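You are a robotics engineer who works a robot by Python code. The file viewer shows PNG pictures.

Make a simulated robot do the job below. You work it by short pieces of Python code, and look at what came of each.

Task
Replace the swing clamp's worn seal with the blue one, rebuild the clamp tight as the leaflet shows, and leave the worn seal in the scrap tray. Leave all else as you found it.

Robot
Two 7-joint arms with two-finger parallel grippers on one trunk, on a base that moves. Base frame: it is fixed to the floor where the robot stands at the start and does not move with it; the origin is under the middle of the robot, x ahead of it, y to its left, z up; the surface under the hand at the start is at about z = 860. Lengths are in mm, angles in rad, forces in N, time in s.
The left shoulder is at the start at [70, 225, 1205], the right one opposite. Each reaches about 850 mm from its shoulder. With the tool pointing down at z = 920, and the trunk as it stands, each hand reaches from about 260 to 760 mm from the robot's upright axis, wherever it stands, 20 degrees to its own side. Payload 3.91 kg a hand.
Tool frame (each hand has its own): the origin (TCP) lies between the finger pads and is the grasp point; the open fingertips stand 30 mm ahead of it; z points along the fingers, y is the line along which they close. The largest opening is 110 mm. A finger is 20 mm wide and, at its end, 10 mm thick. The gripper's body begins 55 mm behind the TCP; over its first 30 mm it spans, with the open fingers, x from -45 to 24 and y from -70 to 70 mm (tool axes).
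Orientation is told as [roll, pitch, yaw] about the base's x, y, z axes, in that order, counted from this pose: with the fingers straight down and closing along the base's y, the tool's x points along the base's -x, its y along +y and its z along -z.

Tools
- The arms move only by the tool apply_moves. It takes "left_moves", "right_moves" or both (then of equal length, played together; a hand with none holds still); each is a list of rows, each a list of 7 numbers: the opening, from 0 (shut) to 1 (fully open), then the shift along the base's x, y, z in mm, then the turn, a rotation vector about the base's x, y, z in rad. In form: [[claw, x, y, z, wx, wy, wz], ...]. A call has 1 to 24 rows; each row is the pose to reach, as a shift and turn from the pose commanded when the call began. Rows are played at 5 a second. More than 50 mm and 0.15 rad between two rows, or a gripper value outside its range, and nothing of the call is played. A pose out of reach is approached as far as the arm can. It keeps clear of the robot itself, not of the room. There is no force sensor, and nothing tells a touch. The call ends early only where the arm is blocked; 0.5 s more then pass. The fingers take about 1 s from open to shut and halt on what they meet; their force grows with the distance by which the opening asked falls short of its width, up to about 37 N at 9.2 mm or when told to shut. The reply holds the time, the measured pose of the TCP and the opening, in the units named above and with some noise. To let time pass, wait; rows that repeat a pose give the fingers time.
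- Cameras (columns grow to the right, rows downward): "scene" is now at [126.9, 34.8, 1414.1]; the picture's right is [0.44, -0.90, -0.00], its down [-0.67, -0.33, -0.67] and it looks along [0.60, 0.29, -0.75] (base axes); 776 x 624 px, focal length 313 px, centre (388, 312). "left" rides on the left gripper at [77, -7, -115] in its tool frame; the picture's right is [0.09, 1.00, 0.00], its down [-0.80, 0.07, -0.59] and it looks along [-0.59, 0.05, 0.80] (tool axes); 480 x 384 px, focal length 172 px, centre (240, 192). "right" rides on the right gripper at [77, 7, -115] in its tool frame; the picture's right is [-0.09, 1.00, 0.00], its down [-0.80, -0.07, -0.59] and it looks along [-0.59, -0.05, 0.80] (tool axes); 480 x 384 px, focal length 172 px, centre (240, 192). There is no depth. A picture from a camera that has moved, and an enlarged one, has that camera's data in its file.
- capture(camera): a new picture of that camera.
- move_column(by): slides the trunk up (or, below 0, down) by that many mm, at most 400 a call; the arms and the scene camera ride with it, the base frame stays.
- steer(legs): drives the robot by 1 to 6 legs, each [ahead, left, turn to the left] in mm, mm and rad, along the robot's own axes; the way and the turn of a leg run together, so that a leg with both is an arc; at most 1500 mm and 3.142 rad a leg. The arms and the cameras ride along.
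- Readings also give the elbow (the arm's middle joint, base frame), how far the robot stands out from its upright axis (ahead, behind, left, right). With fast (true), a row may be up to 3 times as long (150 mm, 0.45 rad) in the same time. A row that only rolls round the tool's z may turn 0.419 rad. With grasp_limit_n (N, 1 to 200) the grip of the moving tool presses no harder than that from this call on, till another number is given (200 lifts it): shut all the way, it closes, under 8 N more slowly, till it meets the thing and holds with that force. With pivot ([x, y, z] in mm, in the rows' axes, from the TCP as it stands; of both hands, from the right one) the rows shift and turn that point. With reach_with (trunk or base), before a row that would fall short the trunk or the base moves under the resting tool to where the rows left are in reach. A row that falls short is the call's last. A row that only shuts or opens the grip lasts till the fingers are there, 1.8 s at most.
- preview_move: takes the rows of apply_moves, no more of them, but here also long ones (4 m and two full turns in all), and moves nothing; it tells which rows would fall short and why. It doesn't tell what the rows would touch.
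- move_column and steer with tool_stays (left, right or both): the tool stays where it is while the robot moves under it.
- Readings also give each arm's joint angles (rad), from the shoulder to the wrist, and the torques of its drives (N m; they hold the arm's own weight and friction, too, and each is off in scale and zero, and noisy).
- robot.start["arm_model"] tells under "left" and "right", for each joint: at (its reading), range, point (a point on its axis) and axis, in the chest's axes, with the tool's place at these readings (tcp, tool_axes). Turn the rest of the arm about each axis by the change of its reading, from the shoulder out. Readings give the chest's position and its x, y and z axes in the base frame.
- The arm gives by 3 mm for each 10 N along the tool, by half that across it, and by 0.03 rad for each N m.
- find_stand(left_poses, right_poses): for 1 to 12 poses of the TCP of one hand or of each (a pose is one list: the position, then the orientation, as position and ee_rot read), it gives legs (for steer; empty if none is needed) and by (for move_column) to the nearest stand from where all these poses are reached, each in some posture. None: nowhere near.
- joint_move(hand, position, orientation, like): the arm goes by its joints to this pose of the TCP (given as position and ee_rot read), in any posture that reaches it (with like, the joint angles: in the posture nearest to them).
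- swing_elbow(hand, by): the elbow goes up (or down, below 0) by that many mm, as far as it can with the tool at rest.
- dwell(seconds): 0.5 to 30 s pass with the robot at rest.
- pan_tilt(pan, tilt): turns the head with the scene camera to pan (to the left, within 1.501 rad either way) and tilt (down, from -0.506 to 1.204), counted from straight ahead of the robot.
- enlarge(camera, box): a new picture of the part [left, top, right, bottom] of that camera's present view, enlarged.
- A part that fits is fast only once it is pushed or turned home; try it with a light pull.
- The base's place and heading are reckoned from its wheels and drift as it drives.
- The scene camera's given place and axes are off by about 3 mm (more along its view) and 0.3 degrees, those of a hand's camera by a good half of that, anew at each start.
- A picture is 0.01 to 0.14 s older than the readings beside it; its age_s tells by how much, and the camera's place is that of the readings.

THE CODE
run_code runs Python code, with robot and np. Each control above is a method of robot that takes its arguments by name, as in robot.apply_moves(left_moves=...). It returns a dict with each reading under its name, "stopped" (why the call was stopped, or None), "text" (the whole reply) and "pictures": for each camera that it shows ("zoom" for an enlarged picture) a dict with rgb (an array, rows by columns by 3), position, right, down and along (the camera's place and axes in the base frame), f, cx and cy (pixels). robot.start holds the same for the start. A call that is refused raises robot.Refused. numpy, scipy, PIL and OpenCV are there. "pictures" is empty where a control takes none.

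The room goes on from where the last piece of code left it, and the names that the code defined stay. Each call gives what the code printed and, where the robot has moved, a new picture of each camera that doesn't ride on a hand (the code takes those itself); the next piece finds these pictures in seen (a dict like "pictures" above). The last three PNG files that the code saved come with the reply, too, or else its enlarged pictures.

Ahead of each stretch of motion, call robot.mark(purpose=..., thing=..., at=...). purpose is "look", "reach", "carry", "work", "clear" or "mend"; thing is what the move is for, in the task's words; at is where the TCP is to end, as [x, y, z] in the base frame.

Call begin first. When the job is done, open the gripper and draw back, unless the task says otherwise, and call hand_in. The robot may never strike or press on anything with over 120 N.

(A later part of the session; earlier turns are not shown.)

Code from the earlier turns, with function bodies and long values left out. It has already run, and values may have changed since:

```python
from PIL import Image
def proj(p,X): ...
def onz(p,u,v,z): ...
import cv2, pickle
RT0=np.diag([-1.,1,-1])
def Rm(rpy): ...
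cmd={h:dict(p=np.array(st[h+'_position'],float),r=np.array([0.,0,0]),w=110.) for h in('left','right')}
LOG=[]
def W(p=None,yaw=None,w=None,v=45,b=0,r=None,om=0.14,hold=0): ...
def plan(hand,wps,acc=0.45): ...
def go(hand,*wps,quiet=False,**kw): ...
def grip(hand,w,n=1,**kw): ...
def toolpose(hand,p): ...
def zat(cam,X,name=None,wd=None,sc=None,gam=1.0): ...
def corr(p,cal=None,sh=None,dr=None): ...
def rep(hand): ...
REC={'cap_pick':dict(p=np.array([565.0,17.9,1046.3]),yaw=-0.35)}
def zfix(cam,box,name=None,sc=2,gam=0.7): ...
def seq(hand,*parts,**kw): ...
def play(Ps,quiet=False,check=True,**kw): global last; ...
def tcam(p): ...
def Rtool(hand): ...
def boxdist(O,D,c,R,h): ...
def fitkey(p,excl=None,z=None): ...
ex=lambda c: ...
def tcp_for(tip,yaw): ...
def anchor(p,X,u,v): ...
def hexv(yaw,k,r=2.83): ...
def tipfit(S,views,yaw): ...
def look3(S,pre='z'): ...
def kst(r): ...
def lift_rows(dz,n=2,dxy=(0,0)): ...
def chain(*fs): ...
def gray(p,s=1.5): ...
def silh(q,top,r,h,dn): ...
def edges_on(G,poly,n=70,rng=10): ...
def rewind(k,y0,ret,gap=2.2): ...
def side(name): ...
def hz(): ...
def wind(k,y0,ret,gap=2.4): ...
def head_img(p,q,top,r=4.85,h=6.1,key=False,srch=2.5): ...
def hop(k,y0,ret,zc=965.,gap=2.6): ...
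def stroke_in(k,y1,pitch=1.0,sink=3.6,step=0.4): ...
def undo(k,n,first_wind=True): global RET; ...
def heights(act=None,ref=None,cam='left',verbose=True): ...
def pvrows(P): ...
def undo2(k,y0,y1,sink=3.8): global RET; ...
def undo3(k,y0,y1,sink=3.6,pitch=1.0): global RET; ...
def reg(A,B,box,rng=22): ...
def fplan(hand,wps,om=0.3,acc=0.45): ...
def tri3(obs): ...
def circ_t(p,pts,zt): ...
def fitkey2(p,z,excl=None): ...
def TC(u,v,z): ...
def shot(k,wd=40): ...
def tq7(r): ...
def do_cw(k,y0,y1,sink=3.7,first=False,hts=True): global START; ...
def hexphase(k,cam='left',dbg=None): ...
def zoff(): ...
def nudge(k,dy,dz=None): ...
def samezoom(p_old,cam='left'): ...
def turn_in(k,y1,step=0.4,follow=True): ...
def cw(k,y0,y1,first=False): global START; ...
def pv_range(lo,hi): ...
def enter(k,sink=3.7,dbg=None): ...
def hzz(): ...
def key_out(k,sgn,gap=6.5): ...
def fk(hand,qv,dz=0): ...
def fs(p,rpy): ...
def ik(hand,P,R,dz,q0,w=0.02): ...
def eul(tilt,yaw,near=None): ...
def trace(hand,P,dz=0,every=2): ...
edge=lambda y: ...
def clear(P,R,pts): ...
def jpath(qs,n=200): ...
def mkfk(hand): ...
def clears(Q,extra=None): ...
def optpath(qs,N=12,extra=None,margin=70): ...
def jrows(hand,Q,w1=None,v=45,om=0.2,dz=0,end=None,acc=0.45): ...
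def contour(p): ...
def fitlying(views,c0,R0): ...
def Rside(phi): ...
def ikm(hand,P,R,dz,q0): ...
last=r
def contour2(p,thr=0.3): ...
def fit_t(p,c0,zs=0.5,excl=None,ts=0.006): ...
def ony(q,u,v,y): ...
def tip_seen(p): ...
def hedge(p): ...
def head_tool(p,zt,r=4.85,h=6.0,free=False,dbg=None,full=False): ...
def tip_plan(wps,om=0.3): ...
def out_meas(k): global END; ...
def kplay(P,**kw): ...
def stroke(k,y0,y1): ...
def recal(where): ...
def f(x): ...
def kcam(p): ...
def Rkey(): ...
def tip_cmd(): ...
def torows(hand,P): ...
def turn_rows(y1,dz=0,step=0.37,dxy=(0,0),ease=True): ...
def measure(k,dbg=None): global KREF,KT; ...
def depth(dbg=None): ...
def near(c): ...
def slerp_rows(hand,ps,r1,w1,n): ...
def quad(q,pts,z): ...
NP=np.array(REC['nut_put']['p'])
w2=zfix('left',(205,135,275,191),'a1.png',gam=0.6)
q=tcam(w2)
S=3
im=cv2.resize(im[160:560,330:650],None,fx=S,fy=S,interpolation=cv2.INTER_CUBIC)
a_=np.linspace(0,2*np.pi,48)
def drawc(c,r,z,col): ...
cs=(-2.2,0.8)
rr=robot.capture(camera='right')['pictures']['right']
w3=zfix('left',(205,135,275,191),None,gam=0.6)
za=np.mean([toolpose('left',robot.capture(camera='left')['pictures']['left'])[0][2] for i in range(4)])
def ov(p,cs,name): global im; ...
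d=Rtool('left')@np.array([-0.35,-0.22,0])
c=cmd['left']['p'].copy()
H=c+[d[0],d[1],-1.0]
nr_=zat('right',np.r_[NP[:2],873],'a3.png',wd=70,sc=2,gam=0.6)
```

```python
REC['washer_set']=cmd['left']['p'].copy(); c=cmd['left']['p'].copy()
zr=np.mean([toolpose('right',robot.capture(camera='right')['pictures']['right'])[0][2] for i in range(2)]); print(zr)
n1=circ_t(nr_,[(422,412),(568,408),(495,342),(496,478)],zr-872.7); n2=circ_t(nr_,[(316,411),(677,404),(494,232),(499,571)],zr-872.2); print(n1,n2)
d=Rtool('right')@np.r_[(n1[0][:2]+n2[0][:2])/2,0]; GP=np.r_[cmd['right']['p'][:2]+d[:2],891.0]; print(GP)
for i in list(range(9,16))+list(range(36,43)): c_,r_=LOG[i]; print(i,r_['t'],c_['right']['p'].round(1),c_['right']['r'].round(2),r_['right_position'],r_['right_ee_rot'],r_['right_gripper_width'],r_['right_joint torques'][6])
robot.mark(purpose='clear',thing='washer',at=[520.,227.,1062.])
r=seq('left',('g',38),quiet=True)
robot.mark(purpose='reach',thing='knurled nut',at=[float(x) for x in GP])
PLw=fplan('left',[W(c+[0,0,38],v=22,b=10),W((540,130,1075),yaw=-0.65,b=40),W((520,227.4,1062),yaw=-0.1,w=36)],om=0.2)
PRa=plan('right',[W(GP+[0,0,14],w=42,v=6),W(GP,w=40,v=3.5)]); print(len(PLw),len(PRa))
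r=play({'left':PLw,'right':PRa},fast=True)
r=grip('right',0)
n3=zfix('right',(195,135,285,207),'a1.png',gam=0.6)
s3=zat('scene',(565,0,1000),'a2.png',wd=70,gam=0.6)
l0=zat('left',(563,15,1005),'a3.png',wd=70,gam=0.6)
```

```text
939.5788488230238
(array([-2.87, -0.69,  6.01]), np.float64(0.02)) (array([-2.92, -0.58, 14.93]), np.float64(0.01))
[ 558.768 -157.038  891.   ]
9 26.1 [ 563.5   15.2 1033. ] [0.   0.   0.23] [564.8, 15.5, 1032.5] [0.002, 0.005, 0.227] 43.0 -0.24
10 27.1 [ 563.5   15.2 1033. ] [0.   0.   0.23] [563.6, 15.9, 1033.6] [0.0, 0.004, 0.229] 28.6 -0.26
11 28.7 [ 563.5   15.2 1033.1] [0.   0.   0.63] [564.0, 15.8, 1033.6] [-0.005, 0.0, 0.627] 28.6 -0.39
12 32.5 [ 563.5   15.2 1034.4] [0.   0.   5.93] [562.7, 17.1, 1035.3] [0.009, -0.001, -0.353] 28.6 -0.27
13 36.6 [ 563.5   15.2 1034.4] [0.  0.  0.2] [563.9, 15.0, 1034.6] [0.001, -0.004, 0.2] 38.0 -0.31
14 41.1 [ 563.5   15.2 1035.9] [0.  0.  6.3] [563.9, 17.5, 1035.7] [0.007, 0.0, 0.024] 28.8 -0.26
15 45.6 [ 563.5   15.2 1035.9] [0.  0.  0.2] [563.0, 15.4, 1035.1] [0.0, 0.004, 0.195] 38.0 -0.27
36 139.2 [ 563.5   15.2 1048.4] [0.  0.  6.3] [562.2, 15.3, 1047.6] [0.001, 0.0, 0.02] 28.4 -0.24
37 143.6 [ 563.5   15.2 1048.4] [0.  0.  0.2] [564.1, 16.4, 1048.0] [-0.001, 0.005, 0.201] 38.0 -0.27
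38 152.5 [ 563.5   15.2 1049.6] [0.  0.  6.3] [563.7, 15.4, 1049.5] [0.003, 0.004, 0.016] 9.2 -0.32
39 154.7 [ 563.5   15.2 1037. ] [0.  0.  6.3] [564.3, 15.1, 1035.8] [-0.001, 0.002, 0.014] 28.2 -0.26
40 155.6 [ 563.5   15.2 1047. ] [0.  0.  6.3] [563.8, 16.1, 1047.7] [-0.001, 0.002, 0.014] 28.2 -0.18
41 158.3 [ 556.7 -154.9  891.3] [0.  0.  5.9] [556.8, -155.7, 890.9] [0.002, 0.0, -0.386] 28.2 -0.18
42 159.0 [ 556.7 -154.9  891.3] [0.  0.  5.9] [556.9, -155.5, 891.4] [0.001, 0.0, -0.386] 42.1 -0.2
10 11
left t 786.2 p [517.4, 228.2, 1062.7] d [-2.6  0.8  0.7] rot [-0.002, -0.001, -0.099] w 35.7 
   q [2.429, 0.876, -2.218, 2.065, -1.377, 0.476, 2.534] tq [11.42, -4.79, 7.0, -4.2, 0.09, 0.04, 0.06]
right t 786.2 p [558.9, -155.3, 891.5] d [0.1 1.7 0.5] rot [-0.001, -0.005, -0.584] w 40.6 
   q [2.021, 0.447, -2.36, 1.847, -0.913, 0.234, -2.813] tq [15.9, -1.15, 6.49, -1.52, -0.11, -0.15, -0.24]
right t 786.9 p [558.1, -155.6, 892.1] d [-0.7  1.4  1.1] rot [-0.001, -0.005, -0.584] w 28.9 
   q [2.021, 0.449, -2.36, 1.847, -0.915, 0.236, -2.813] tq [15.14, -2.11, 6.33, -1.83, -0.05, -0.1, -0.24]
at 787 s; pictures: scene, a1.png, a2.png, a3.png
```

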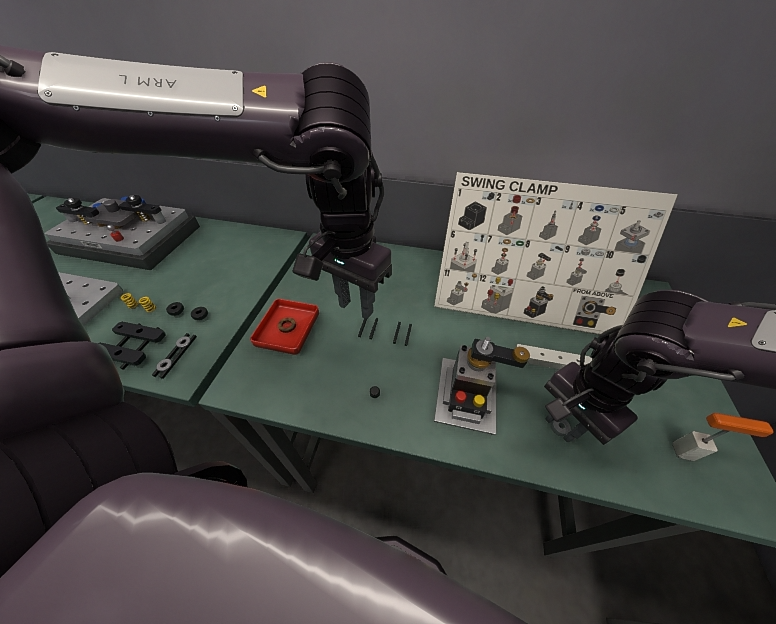

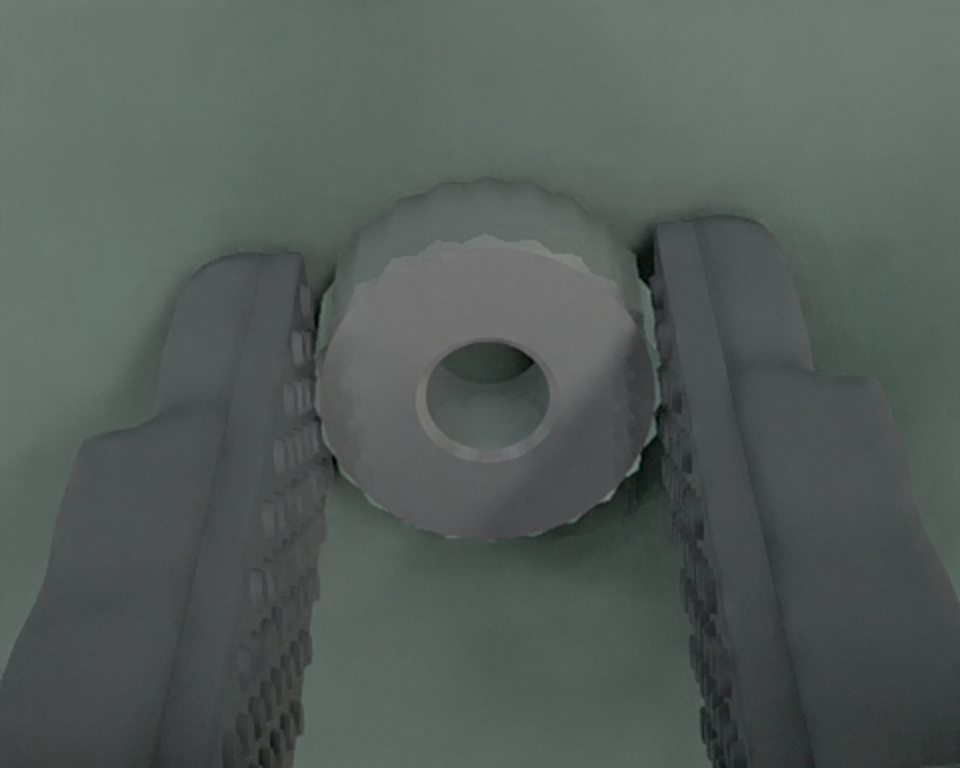

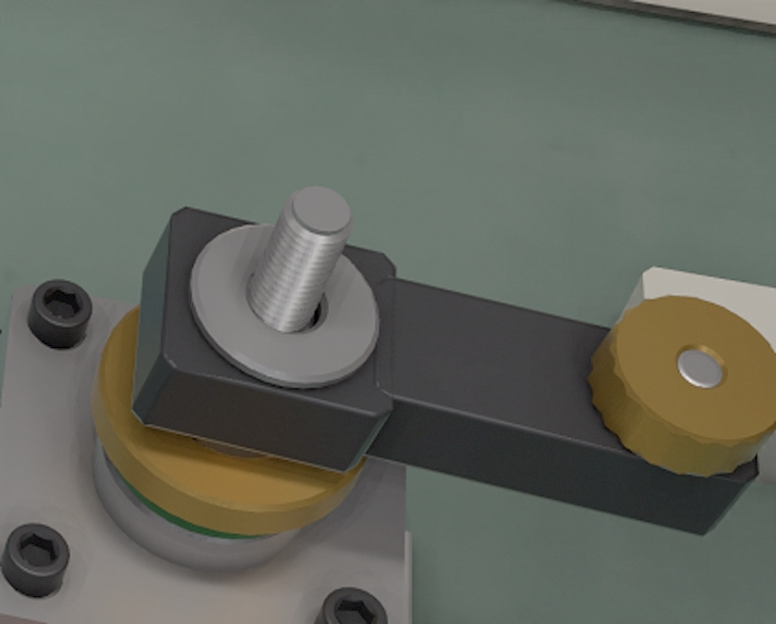

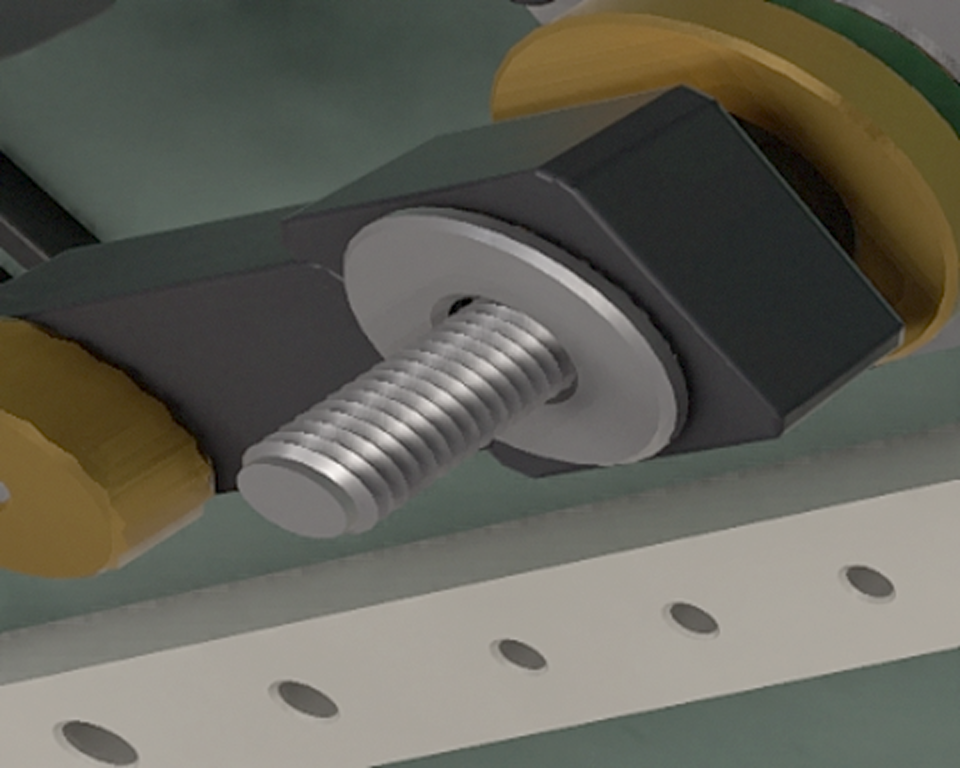

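```python
zr=(toolpose('right',n3)[0][2]+last['right_position'][2]+891)/3; NZ=zr-872.7; print(NZ)
n1=circ_t(n3,[(416,400),(558,396),(488,337),(487,463)],NZ); n2=circ_t(n3,[(317,398),(660,394),(488,234),(488,541)],NZ+0.5); print(n1,n2); NT=(n1[0][:2]+n2[0][:2])/2
c=cmd['right']['p'].copy(); HN=np.r_[np.array([563.4,15.0])-(Rm([0,0,6.3])@RT0@np.r_[NT,0])[:2],1059.0]; print(HN)
robot.mark(purpose='carry',thing='knurled nut',at=[float(HN[0]),float(HN[1]),1038.])
r=go('right',W(c+[0,0,30],v=18),W(c+[1,15,185],yaw=5.9,b=75),W(HN+[0,0,20],yaw=6.28,b=14),W(HN,yaw=6.3,v=10)); rep('right')
n4=zfix('right',(205,135,275,191),'a1.png',gam=0.6)
s3=zat('scene',(565,15,1020),'a2.png',wd=50,gam=0.6)
l1=zat('left',(563,15,1020),'a3.png',wd=70,gam=0.6)
```

```text
18.93155297150895
(array([-0.67, -0.03,  6.06]), np.float64(0.06)) (array([-0.46,  0.1 , 14.68]), np.float64(0.17))
[ 562.836   14.956 1059.   ]
right t 790.1 p [562.7, 16.8, 1058.3] d [-0.1  1.8 -0.7] rot [-0.006, 0.002, 0.022] w 28.9 
   q [2.44, -0.047, -2.29, 1.648, -0.742, 0.81, -3.014] tq [13.99, 4.43, 3.82, -5.73, -0.07, -0.2, -0.29]
right cam-TCP [ 563.53   16.79 1059.  ] minus cmd [0.69 1.84 0.  ] rp [-5.2  1.7] dyaw 2.4
at 790 s; pictures: scene, a1.png, a2.png, a3.png
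```

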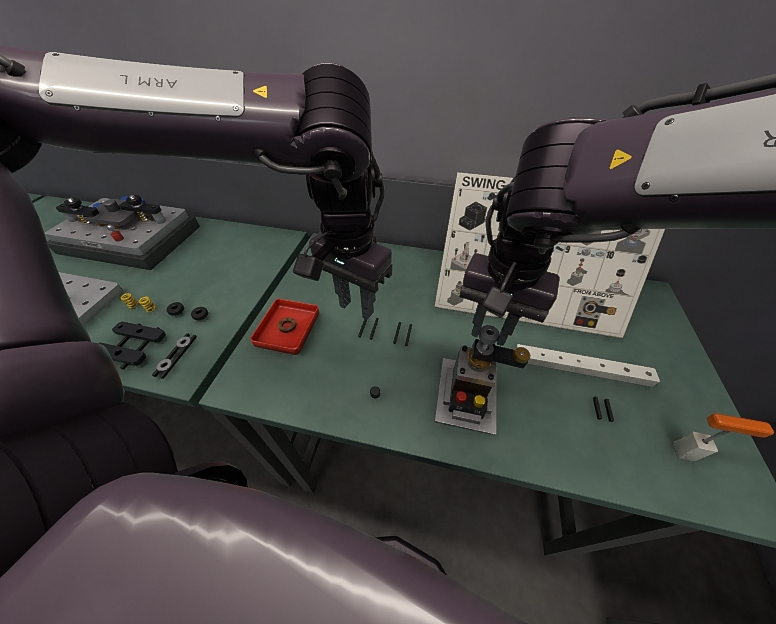

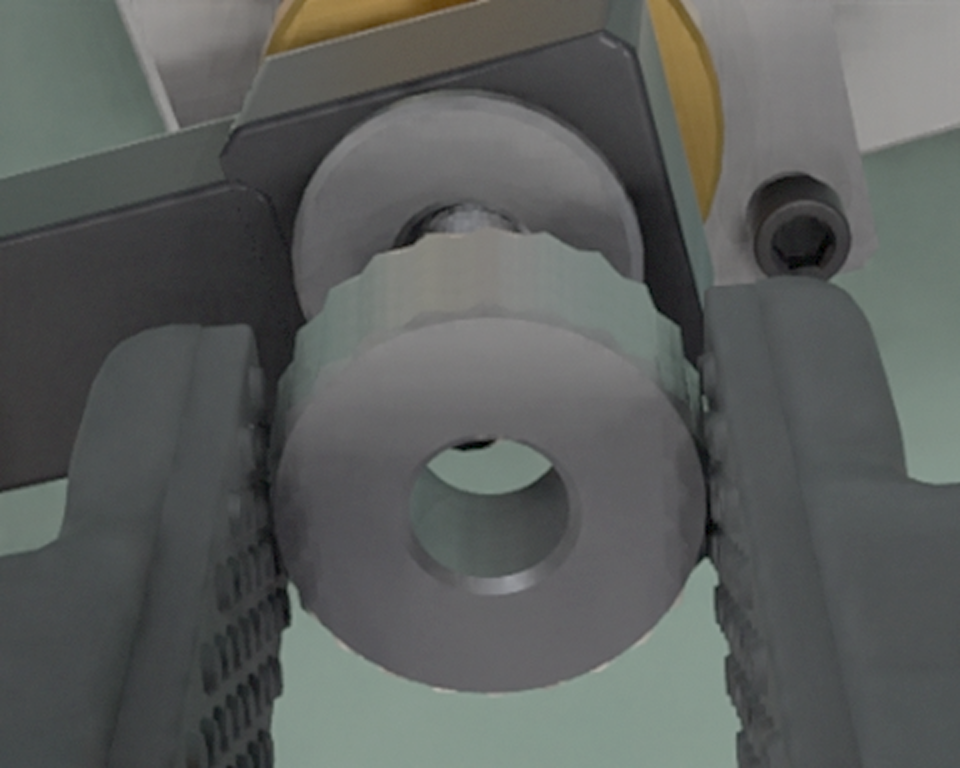

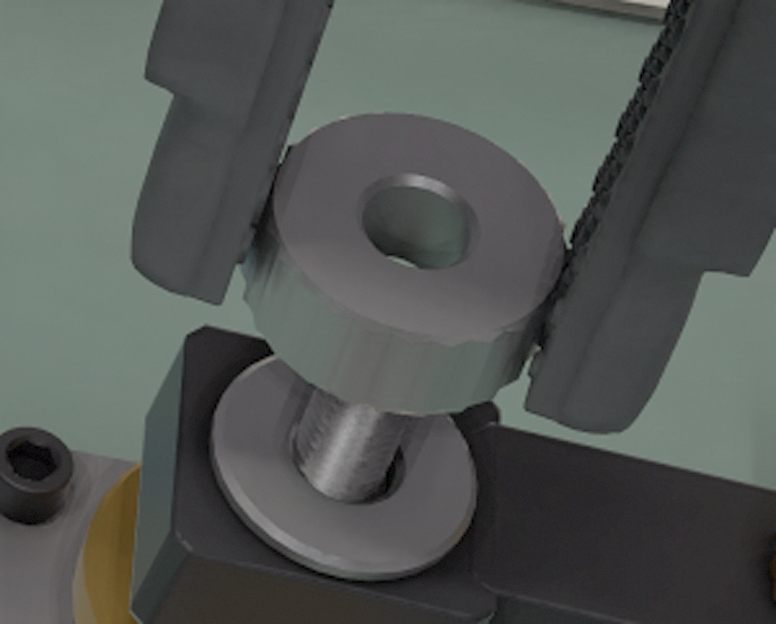

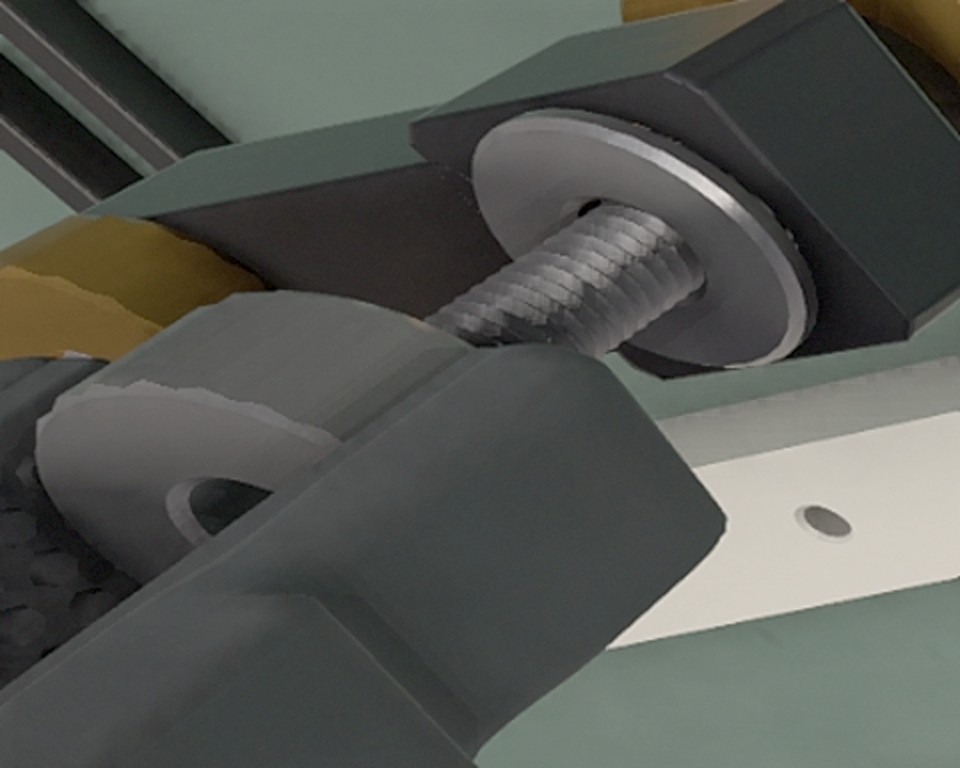

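```python
za=1058.7; q=tcam(n4)
print('nut',circ_t(n4,[(400,515),(582,510),(490,433),(490,596)],NZ))
print('stud top far edge',(onz(q,474,450,za-1022)+[4.15,0,0]).round(2),'base near edge',(onz(q,468,203,za-999.7)-[4.85,0,0]).round(2))
print('washer',circ_t(n4,[(293,255),(643,250),(462,90),(350,130),(580,132)],za-999))
qs=corr(s3,sh=np.zeros(6)); nut_s=onz(qs,419,222,za-NZ); base_s=onz(qs,344,501,999.7)+[4.85,0,0]; print('scene nut',nut_s.round(2),'stud base',base_s.round(2))
ql0=corr(l0,sh=np.zeros(6)); ql1=corr(l1,sh=np.zeros(6)); st=onz(ql0,293,499,1022); print('left: stud top',st.round(2))
a_=np.linspace(0,2*np.pi,48); im=l1['rgb'].copy()
for r_,z in ((6.06,za-NZ),(14.0,za-NZ),(14.6,za-NZ-12.2)):
    for u,v in proj(ql1,np.c_[st[0]+r_*np.cos(a_),st[1]+r_*np.sin(a_),0*a_+z]): cv2.circle(im,(int(u),int(v)),2,(255,0,0),-1)
Image.fromarray(im).save('a1.png')
```

```text
nut (array([-0.69,  0.1 ,  6.06]), np.float64(0.09))
stud top far edge [-1.17 -1.46 36.7 ] base near edge [-0.53 -1.12 59.  ]
washer (array([-0.84, -1.66, 13.93]), np.float64(0.16))
scene nut [ 562.63   15.64 1039.77] stud base [562.73  12.54 999.7 ]
left: stud top [ 564.17   13.26 1022.  ]
at 790 s; pictures: a1.png
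```

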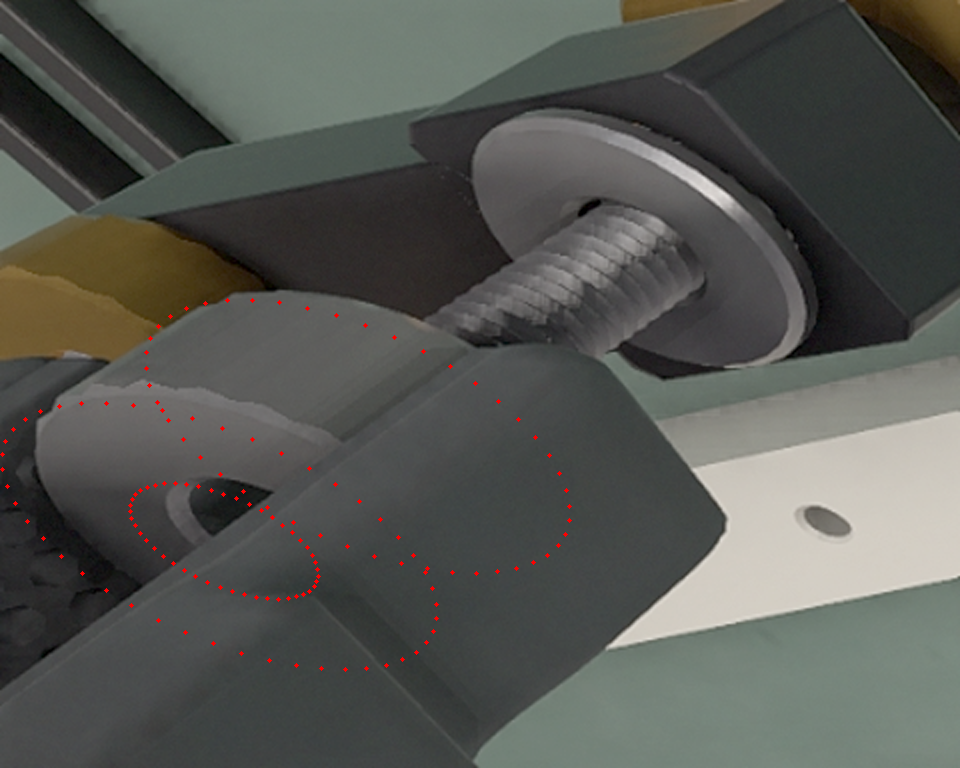

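```python
c=cmd['right']['p'].copy(); H=c+[0.1,-1.8,-4.0]
r=go('right',W(H,v=2.5)); Pa=rep('right')
n5=zfix('right',(215,145,265,185),'a1.png',gam=0.6)
s3=zat('scene',(565,15,1020),'a2.png',wd=50,gam=0.6)
```

```text
right t 790.9 p [562.0, 15.2, 1054.7] d [-0.9  2.  -0.3] rot [-0.006, 0.002, 0.022] w 28.9 
   q [2.435, -0.044, -2.293, 1.656, -0.738, 0.799, -3.012] tq [14.42, 4.53, 4.39, -5.57, -0.12, -0.2, -0.22]
right cam-TCP [ 563.09   14.22 1055.86] minus cmd [0.15 1.06 0.86] rp [-4.4  2.2] dyaw 4.2
at 791 s; pictures: scene, a1.png, a2.png
```

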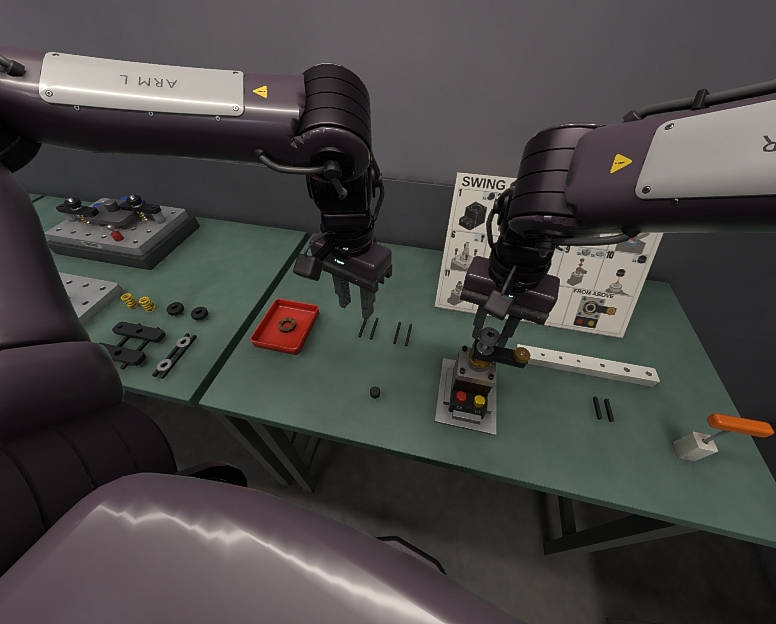

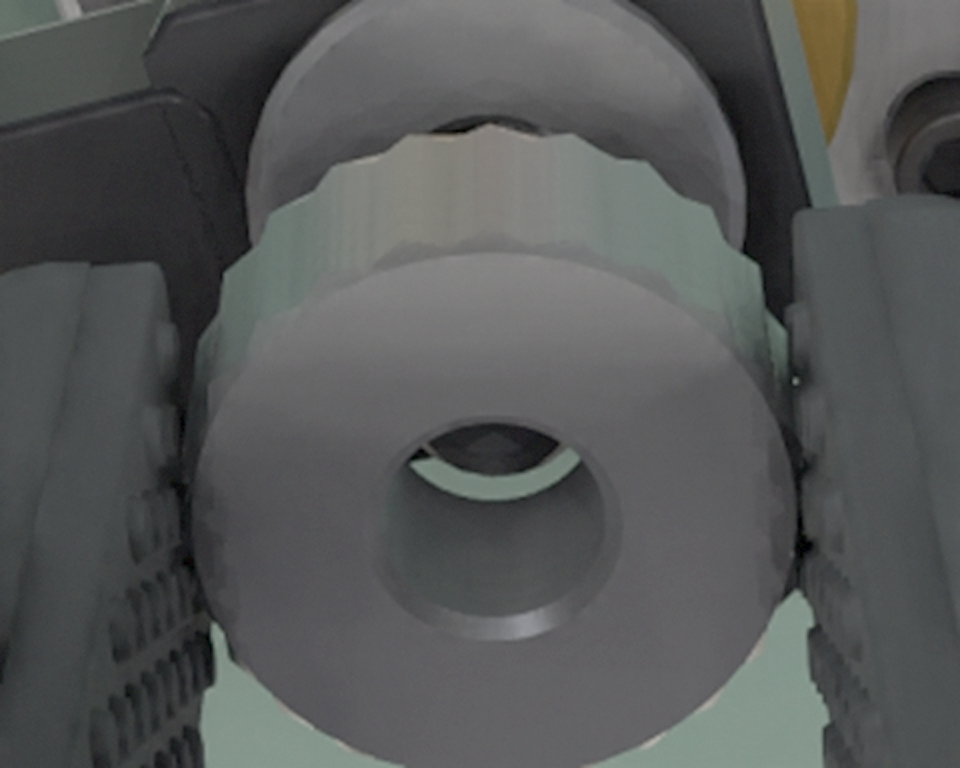

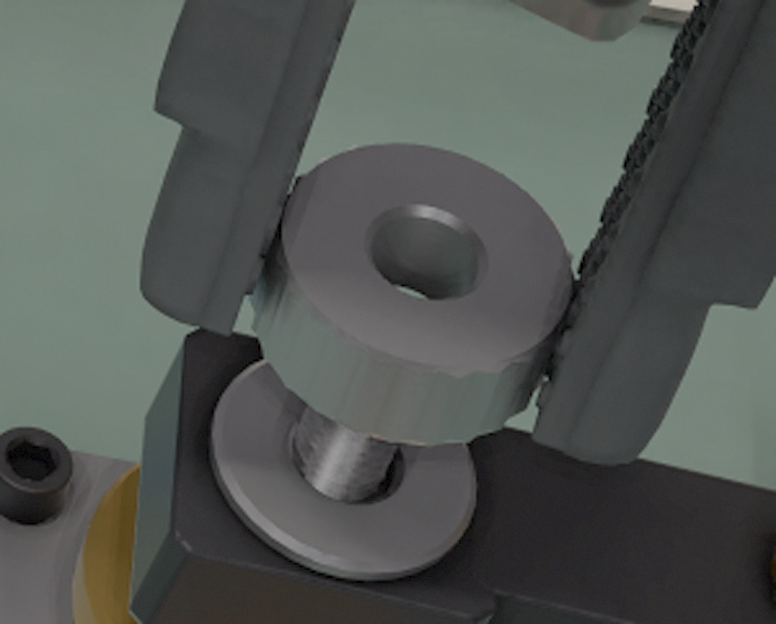

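```python
za=1055.2; q=tcam(n5)
st=onz(q,494,476,za-1022)+[4.15,0,0]; bo=onz(q,494,500,NZ+11.8)+[5.25,0,0]; print('stud',st.round(2),'bore',bo.round(2),'bore top',circ_t(n5,[(385,520),(605,517),(495,618)],NZ+0.8))
print('washer',circ_t(n5,[(246,195),(746,195),(300,55),(690,60)],za-999))
```

```text
stud [-1.57 -0.33 33.2 ] bore [-0.47 -0.34 30.73] bore top (array([-0.78,  0.07,  5.19]), np.float64(0.0))
washer (array([-1.82,  0.12, 14.05]), np.float64(0.1))
at 791 s; pictures: none, as the robot has not moved
```

```python
c=cmd['right']['p'].copy(); H=c+[1.05,0,-1.0]
r=go('right',W(H,v=1.2),W(H+[0,0,-5],v=2.5),W(np.r_[H[:2],1037.3],v=4)); Pa=rep('right')
n6=zfix('right',(205,145,275,201),'a1.png',gam=0.6)
s3=zat('scene',(565,15,1010),'a2.png',wd=50,gam=0.6)
l1=zat('left',(563,15,1005),'a3.png',wd=70,gam=0.6)
```

```text
right t 792.6 p [563.6, 15.0, 1037.5] d [-0.4  1.8  0.2] rot [-0.001, 0.001, 0.021] w 29.0 
   q [2.4, -0.047, -2.304, 1.662, -0.723, 0.757, -3.005] tq [13.76, 3.93, 2.79, -4.94, -0.51, -0.1, -0.26]
right cam-TCP [ 562.63   15.36 1037.71] minus cmd [-1.35  2.21  0.41] rp [-1. -0.] dyaw 4.7
at 793 s; pictures: scene, a1.png, a2.png, a3.png
```

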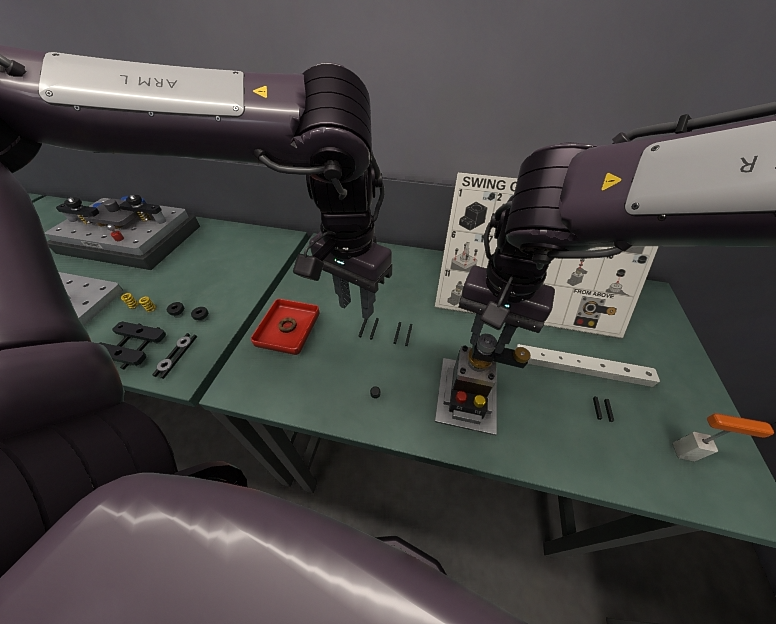

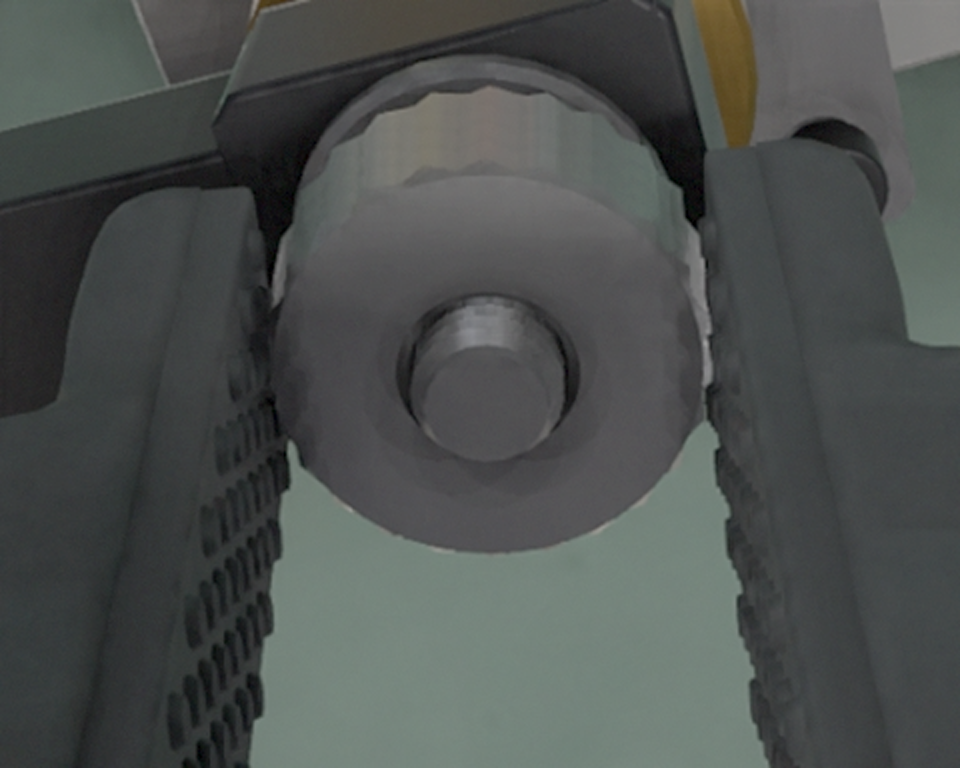

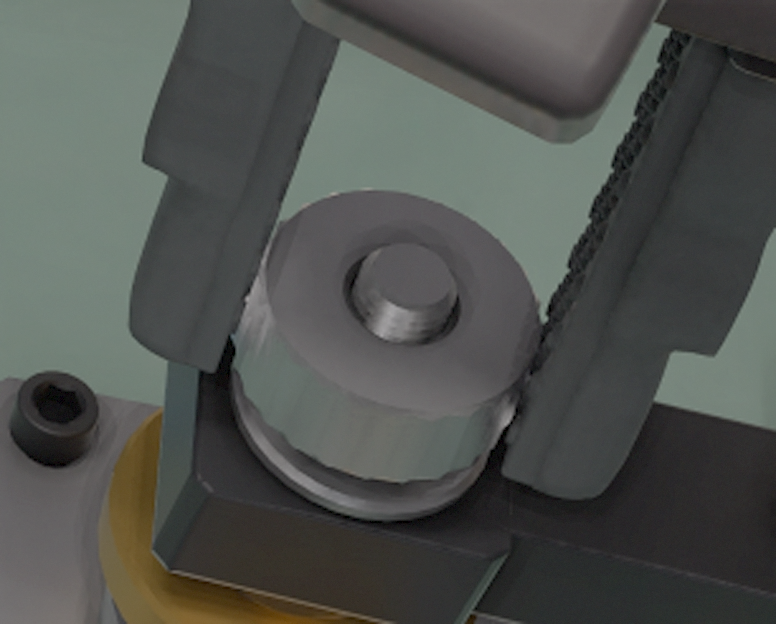

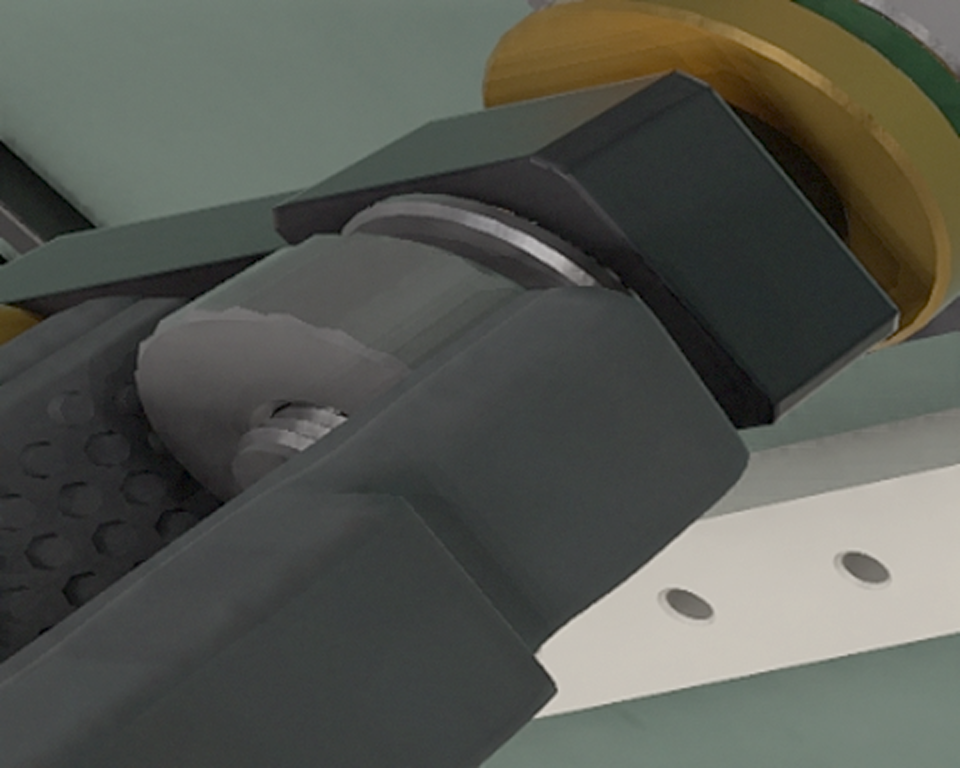

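```python
def nutpic(name=None): return zfix('right',(205,145,275,201),name,gam=0.6)
def nturn(y1,dz,dxy=(0,0),om=0.4):
    c=cmd['right']; y0=c['r'][2]; n=int(np.ceil(abs(y1-y0)/om+1)); w=np.ones(n); w[0]=w[-1]=0.5; s=np.cumsum(w)/w.sum()
    return np.array([np.r_[c['p']+k_*np.array([dxy[0],dxy[1],dz]),0,0,y0+k_*(y1-y0),c['w']] for k_ in s])
robot.mark(purpose='work',thing='knurled nut',at=[563.6,14.0,1031.5])
P=nturn(0.15,-1.5,dxy=(-0.2,0.6)); P[:,2]-=0.5*np.minimum(np.arange(1,len(P)+1)/2,1)
r=kplay(P); kst(r); rep('right')
n7=nutpic('a1.png'); s3=zat('scene',(565,0,1005),'a2.png',wd=70,gam=0.6); l2=zat('left',(563,15,1005),'a3.png',wd=70,gam=0.6)
```

```text
t 796.4 yaw 0.15 d [-1.7  2.   0.5] rp [0.009, 0.003] dyaw -0.0 w 28.7 tq [15.98, 2.38, 6.34, -3.87, -0.69, -0.83, -0.21] j7 2.864
right cam-TCP [ 562.49   14.75 1036.13] minus cmd [-1.29  0.99  0.83] rp [8.5 2.9] dyaw -1.6
at 796 s; pictures: scene, a1.png, a2.png, a3.png
```

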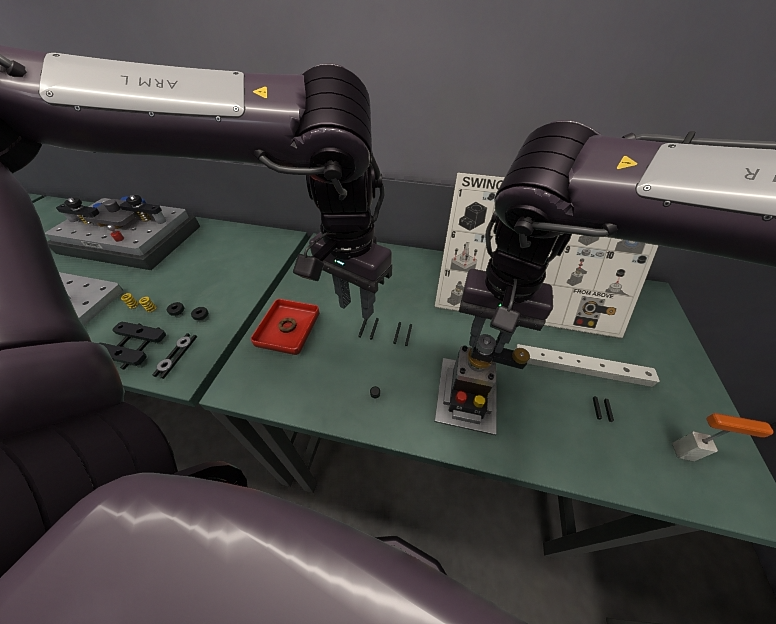

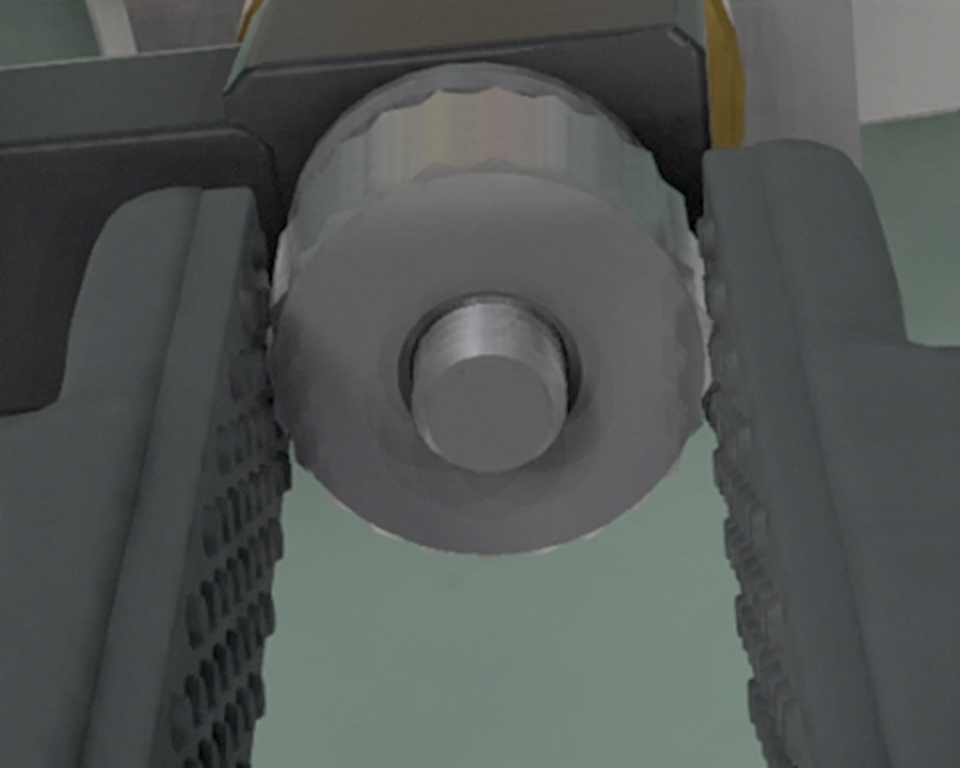

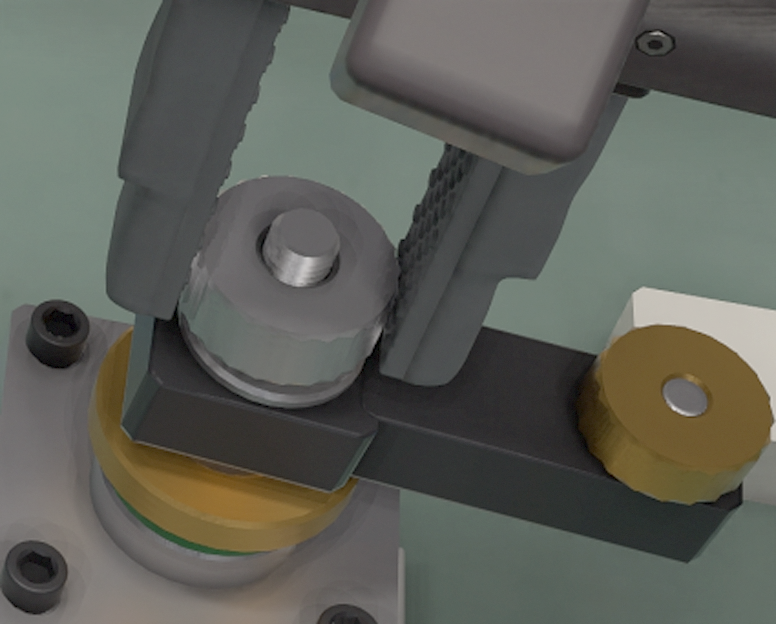

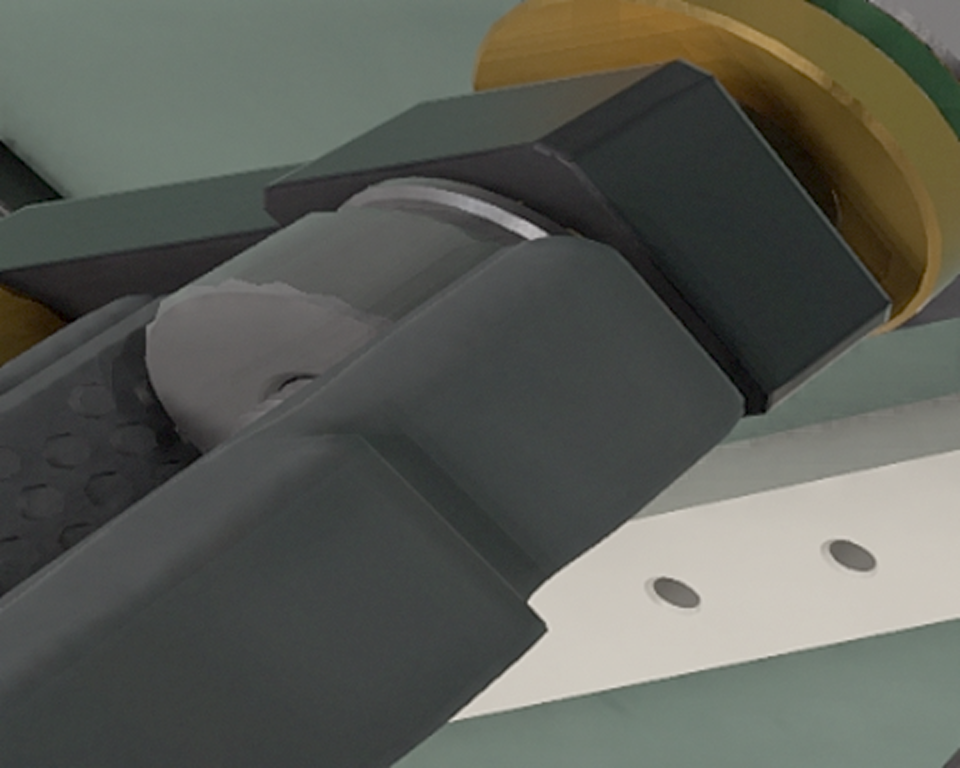

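```python
r=seq('right',('g',38),quiet=True)
r=kplay(nturn(6.3,0.0,dxy=(0.2,0.0))); kst(r); rep('right')
n8=nutpic('a1.png'); s3=zat('scene',(565,0,1005),'a2.png',wd=70,gam=0.6)
```

```text
t 801.3 yaw 6.3 d [-0.9 -0.6  1.2] rp [-0.003, -0.002] dyaw 0.003 w 37.9 tq [13.3, 4.19, 2.66, -5.97, -0.21, -0.07, -0.19] j7 -2.878
right cam-TCP [ 563.98   13.9  1036.55] minus cmd [-0.01  0.15  1.25] rp [-2.8 -0.3] dyaw 5.4
at 801 s; pictures: scene, a1.png, a2.png
```

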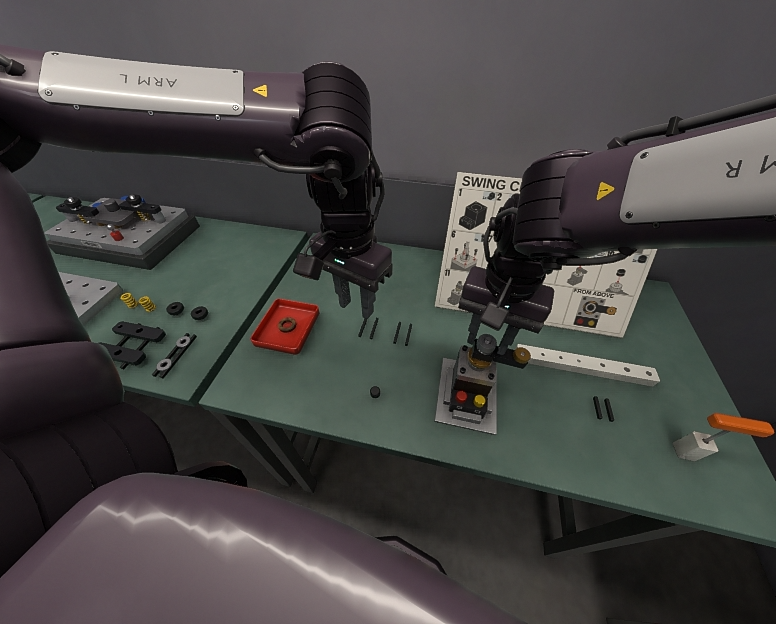

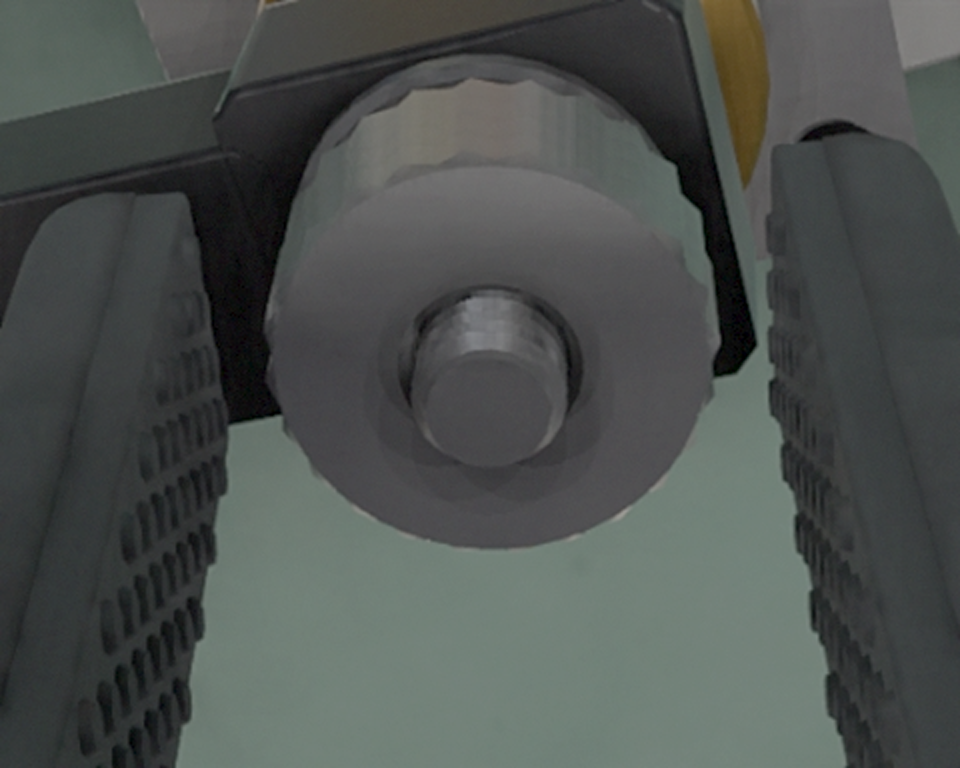

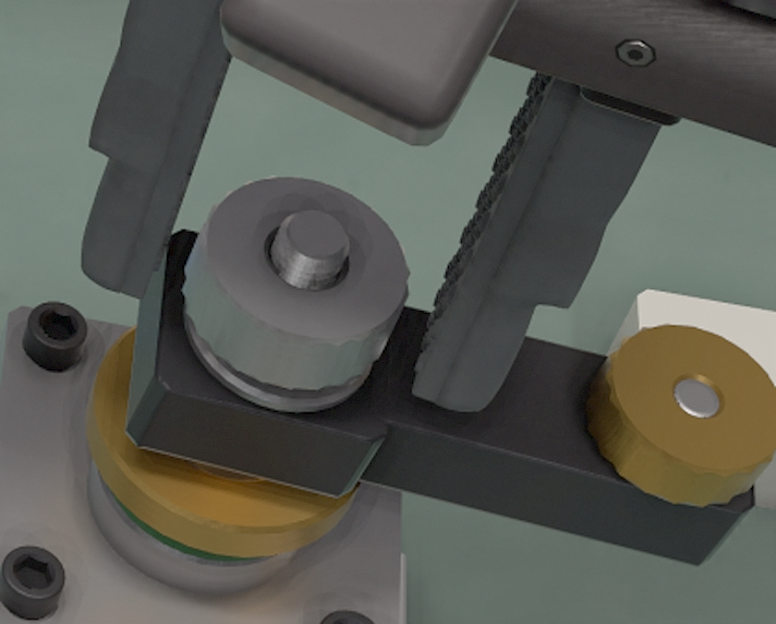

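```python
def nstroke(y1=0.15,wind=True,y0=6.3,pitch=1.5):
    if wind:
        seq('right',('g',38),quiet=True); kplay(nturn(y0,0.0))
    r=seq('right',('g',0),quiet=True); w0=r['right_gripper_width']
    if abs(w0-28.7)>1.2: raise RuntimeError('grip %s'%w0)
    r=kplay(nturn(y1,-pitch*(cmd['right']['r'][2]-y1)/2/np.pi)); kst(r); return r
r=nstroke(wind=False); n9=nutpic()
if tq7(r)<-0.12: r=nstroke()
n10=nutpic(); Image.fromarray(np.hstack([n9['rgb'][:620,220:760],n10['rgb'][:620,220:760]])).save('a1.png')
s3=zat('scene',(565,0,1005),'a2.png',wd=70,gam=0.6); l2=zat('left',(563,15,1005),'a3.png',wd=70,gam=0.6)
```

```text
t 805.8 yaw 0.15 d [-1.   2.  -0.7] rp [0.012, 0.004] dyaw -0.0 w 29.0 tq [15.41, 2.56, 6.01, -3.34, -1.06, -0.57, -0.19] j7 2.868
t 815.3 yaw 0.15 d [-0.9  2.2  1. ] rp [0.011, 0.004] dyaw 0.004 w 28.5 tq [15.54, 2.64, 5.57, -2.96, -1.13, -0.66, -0.24] j7 2.861
at 815 s; pictures: scene, a1.png, a2.png, a3.png
```

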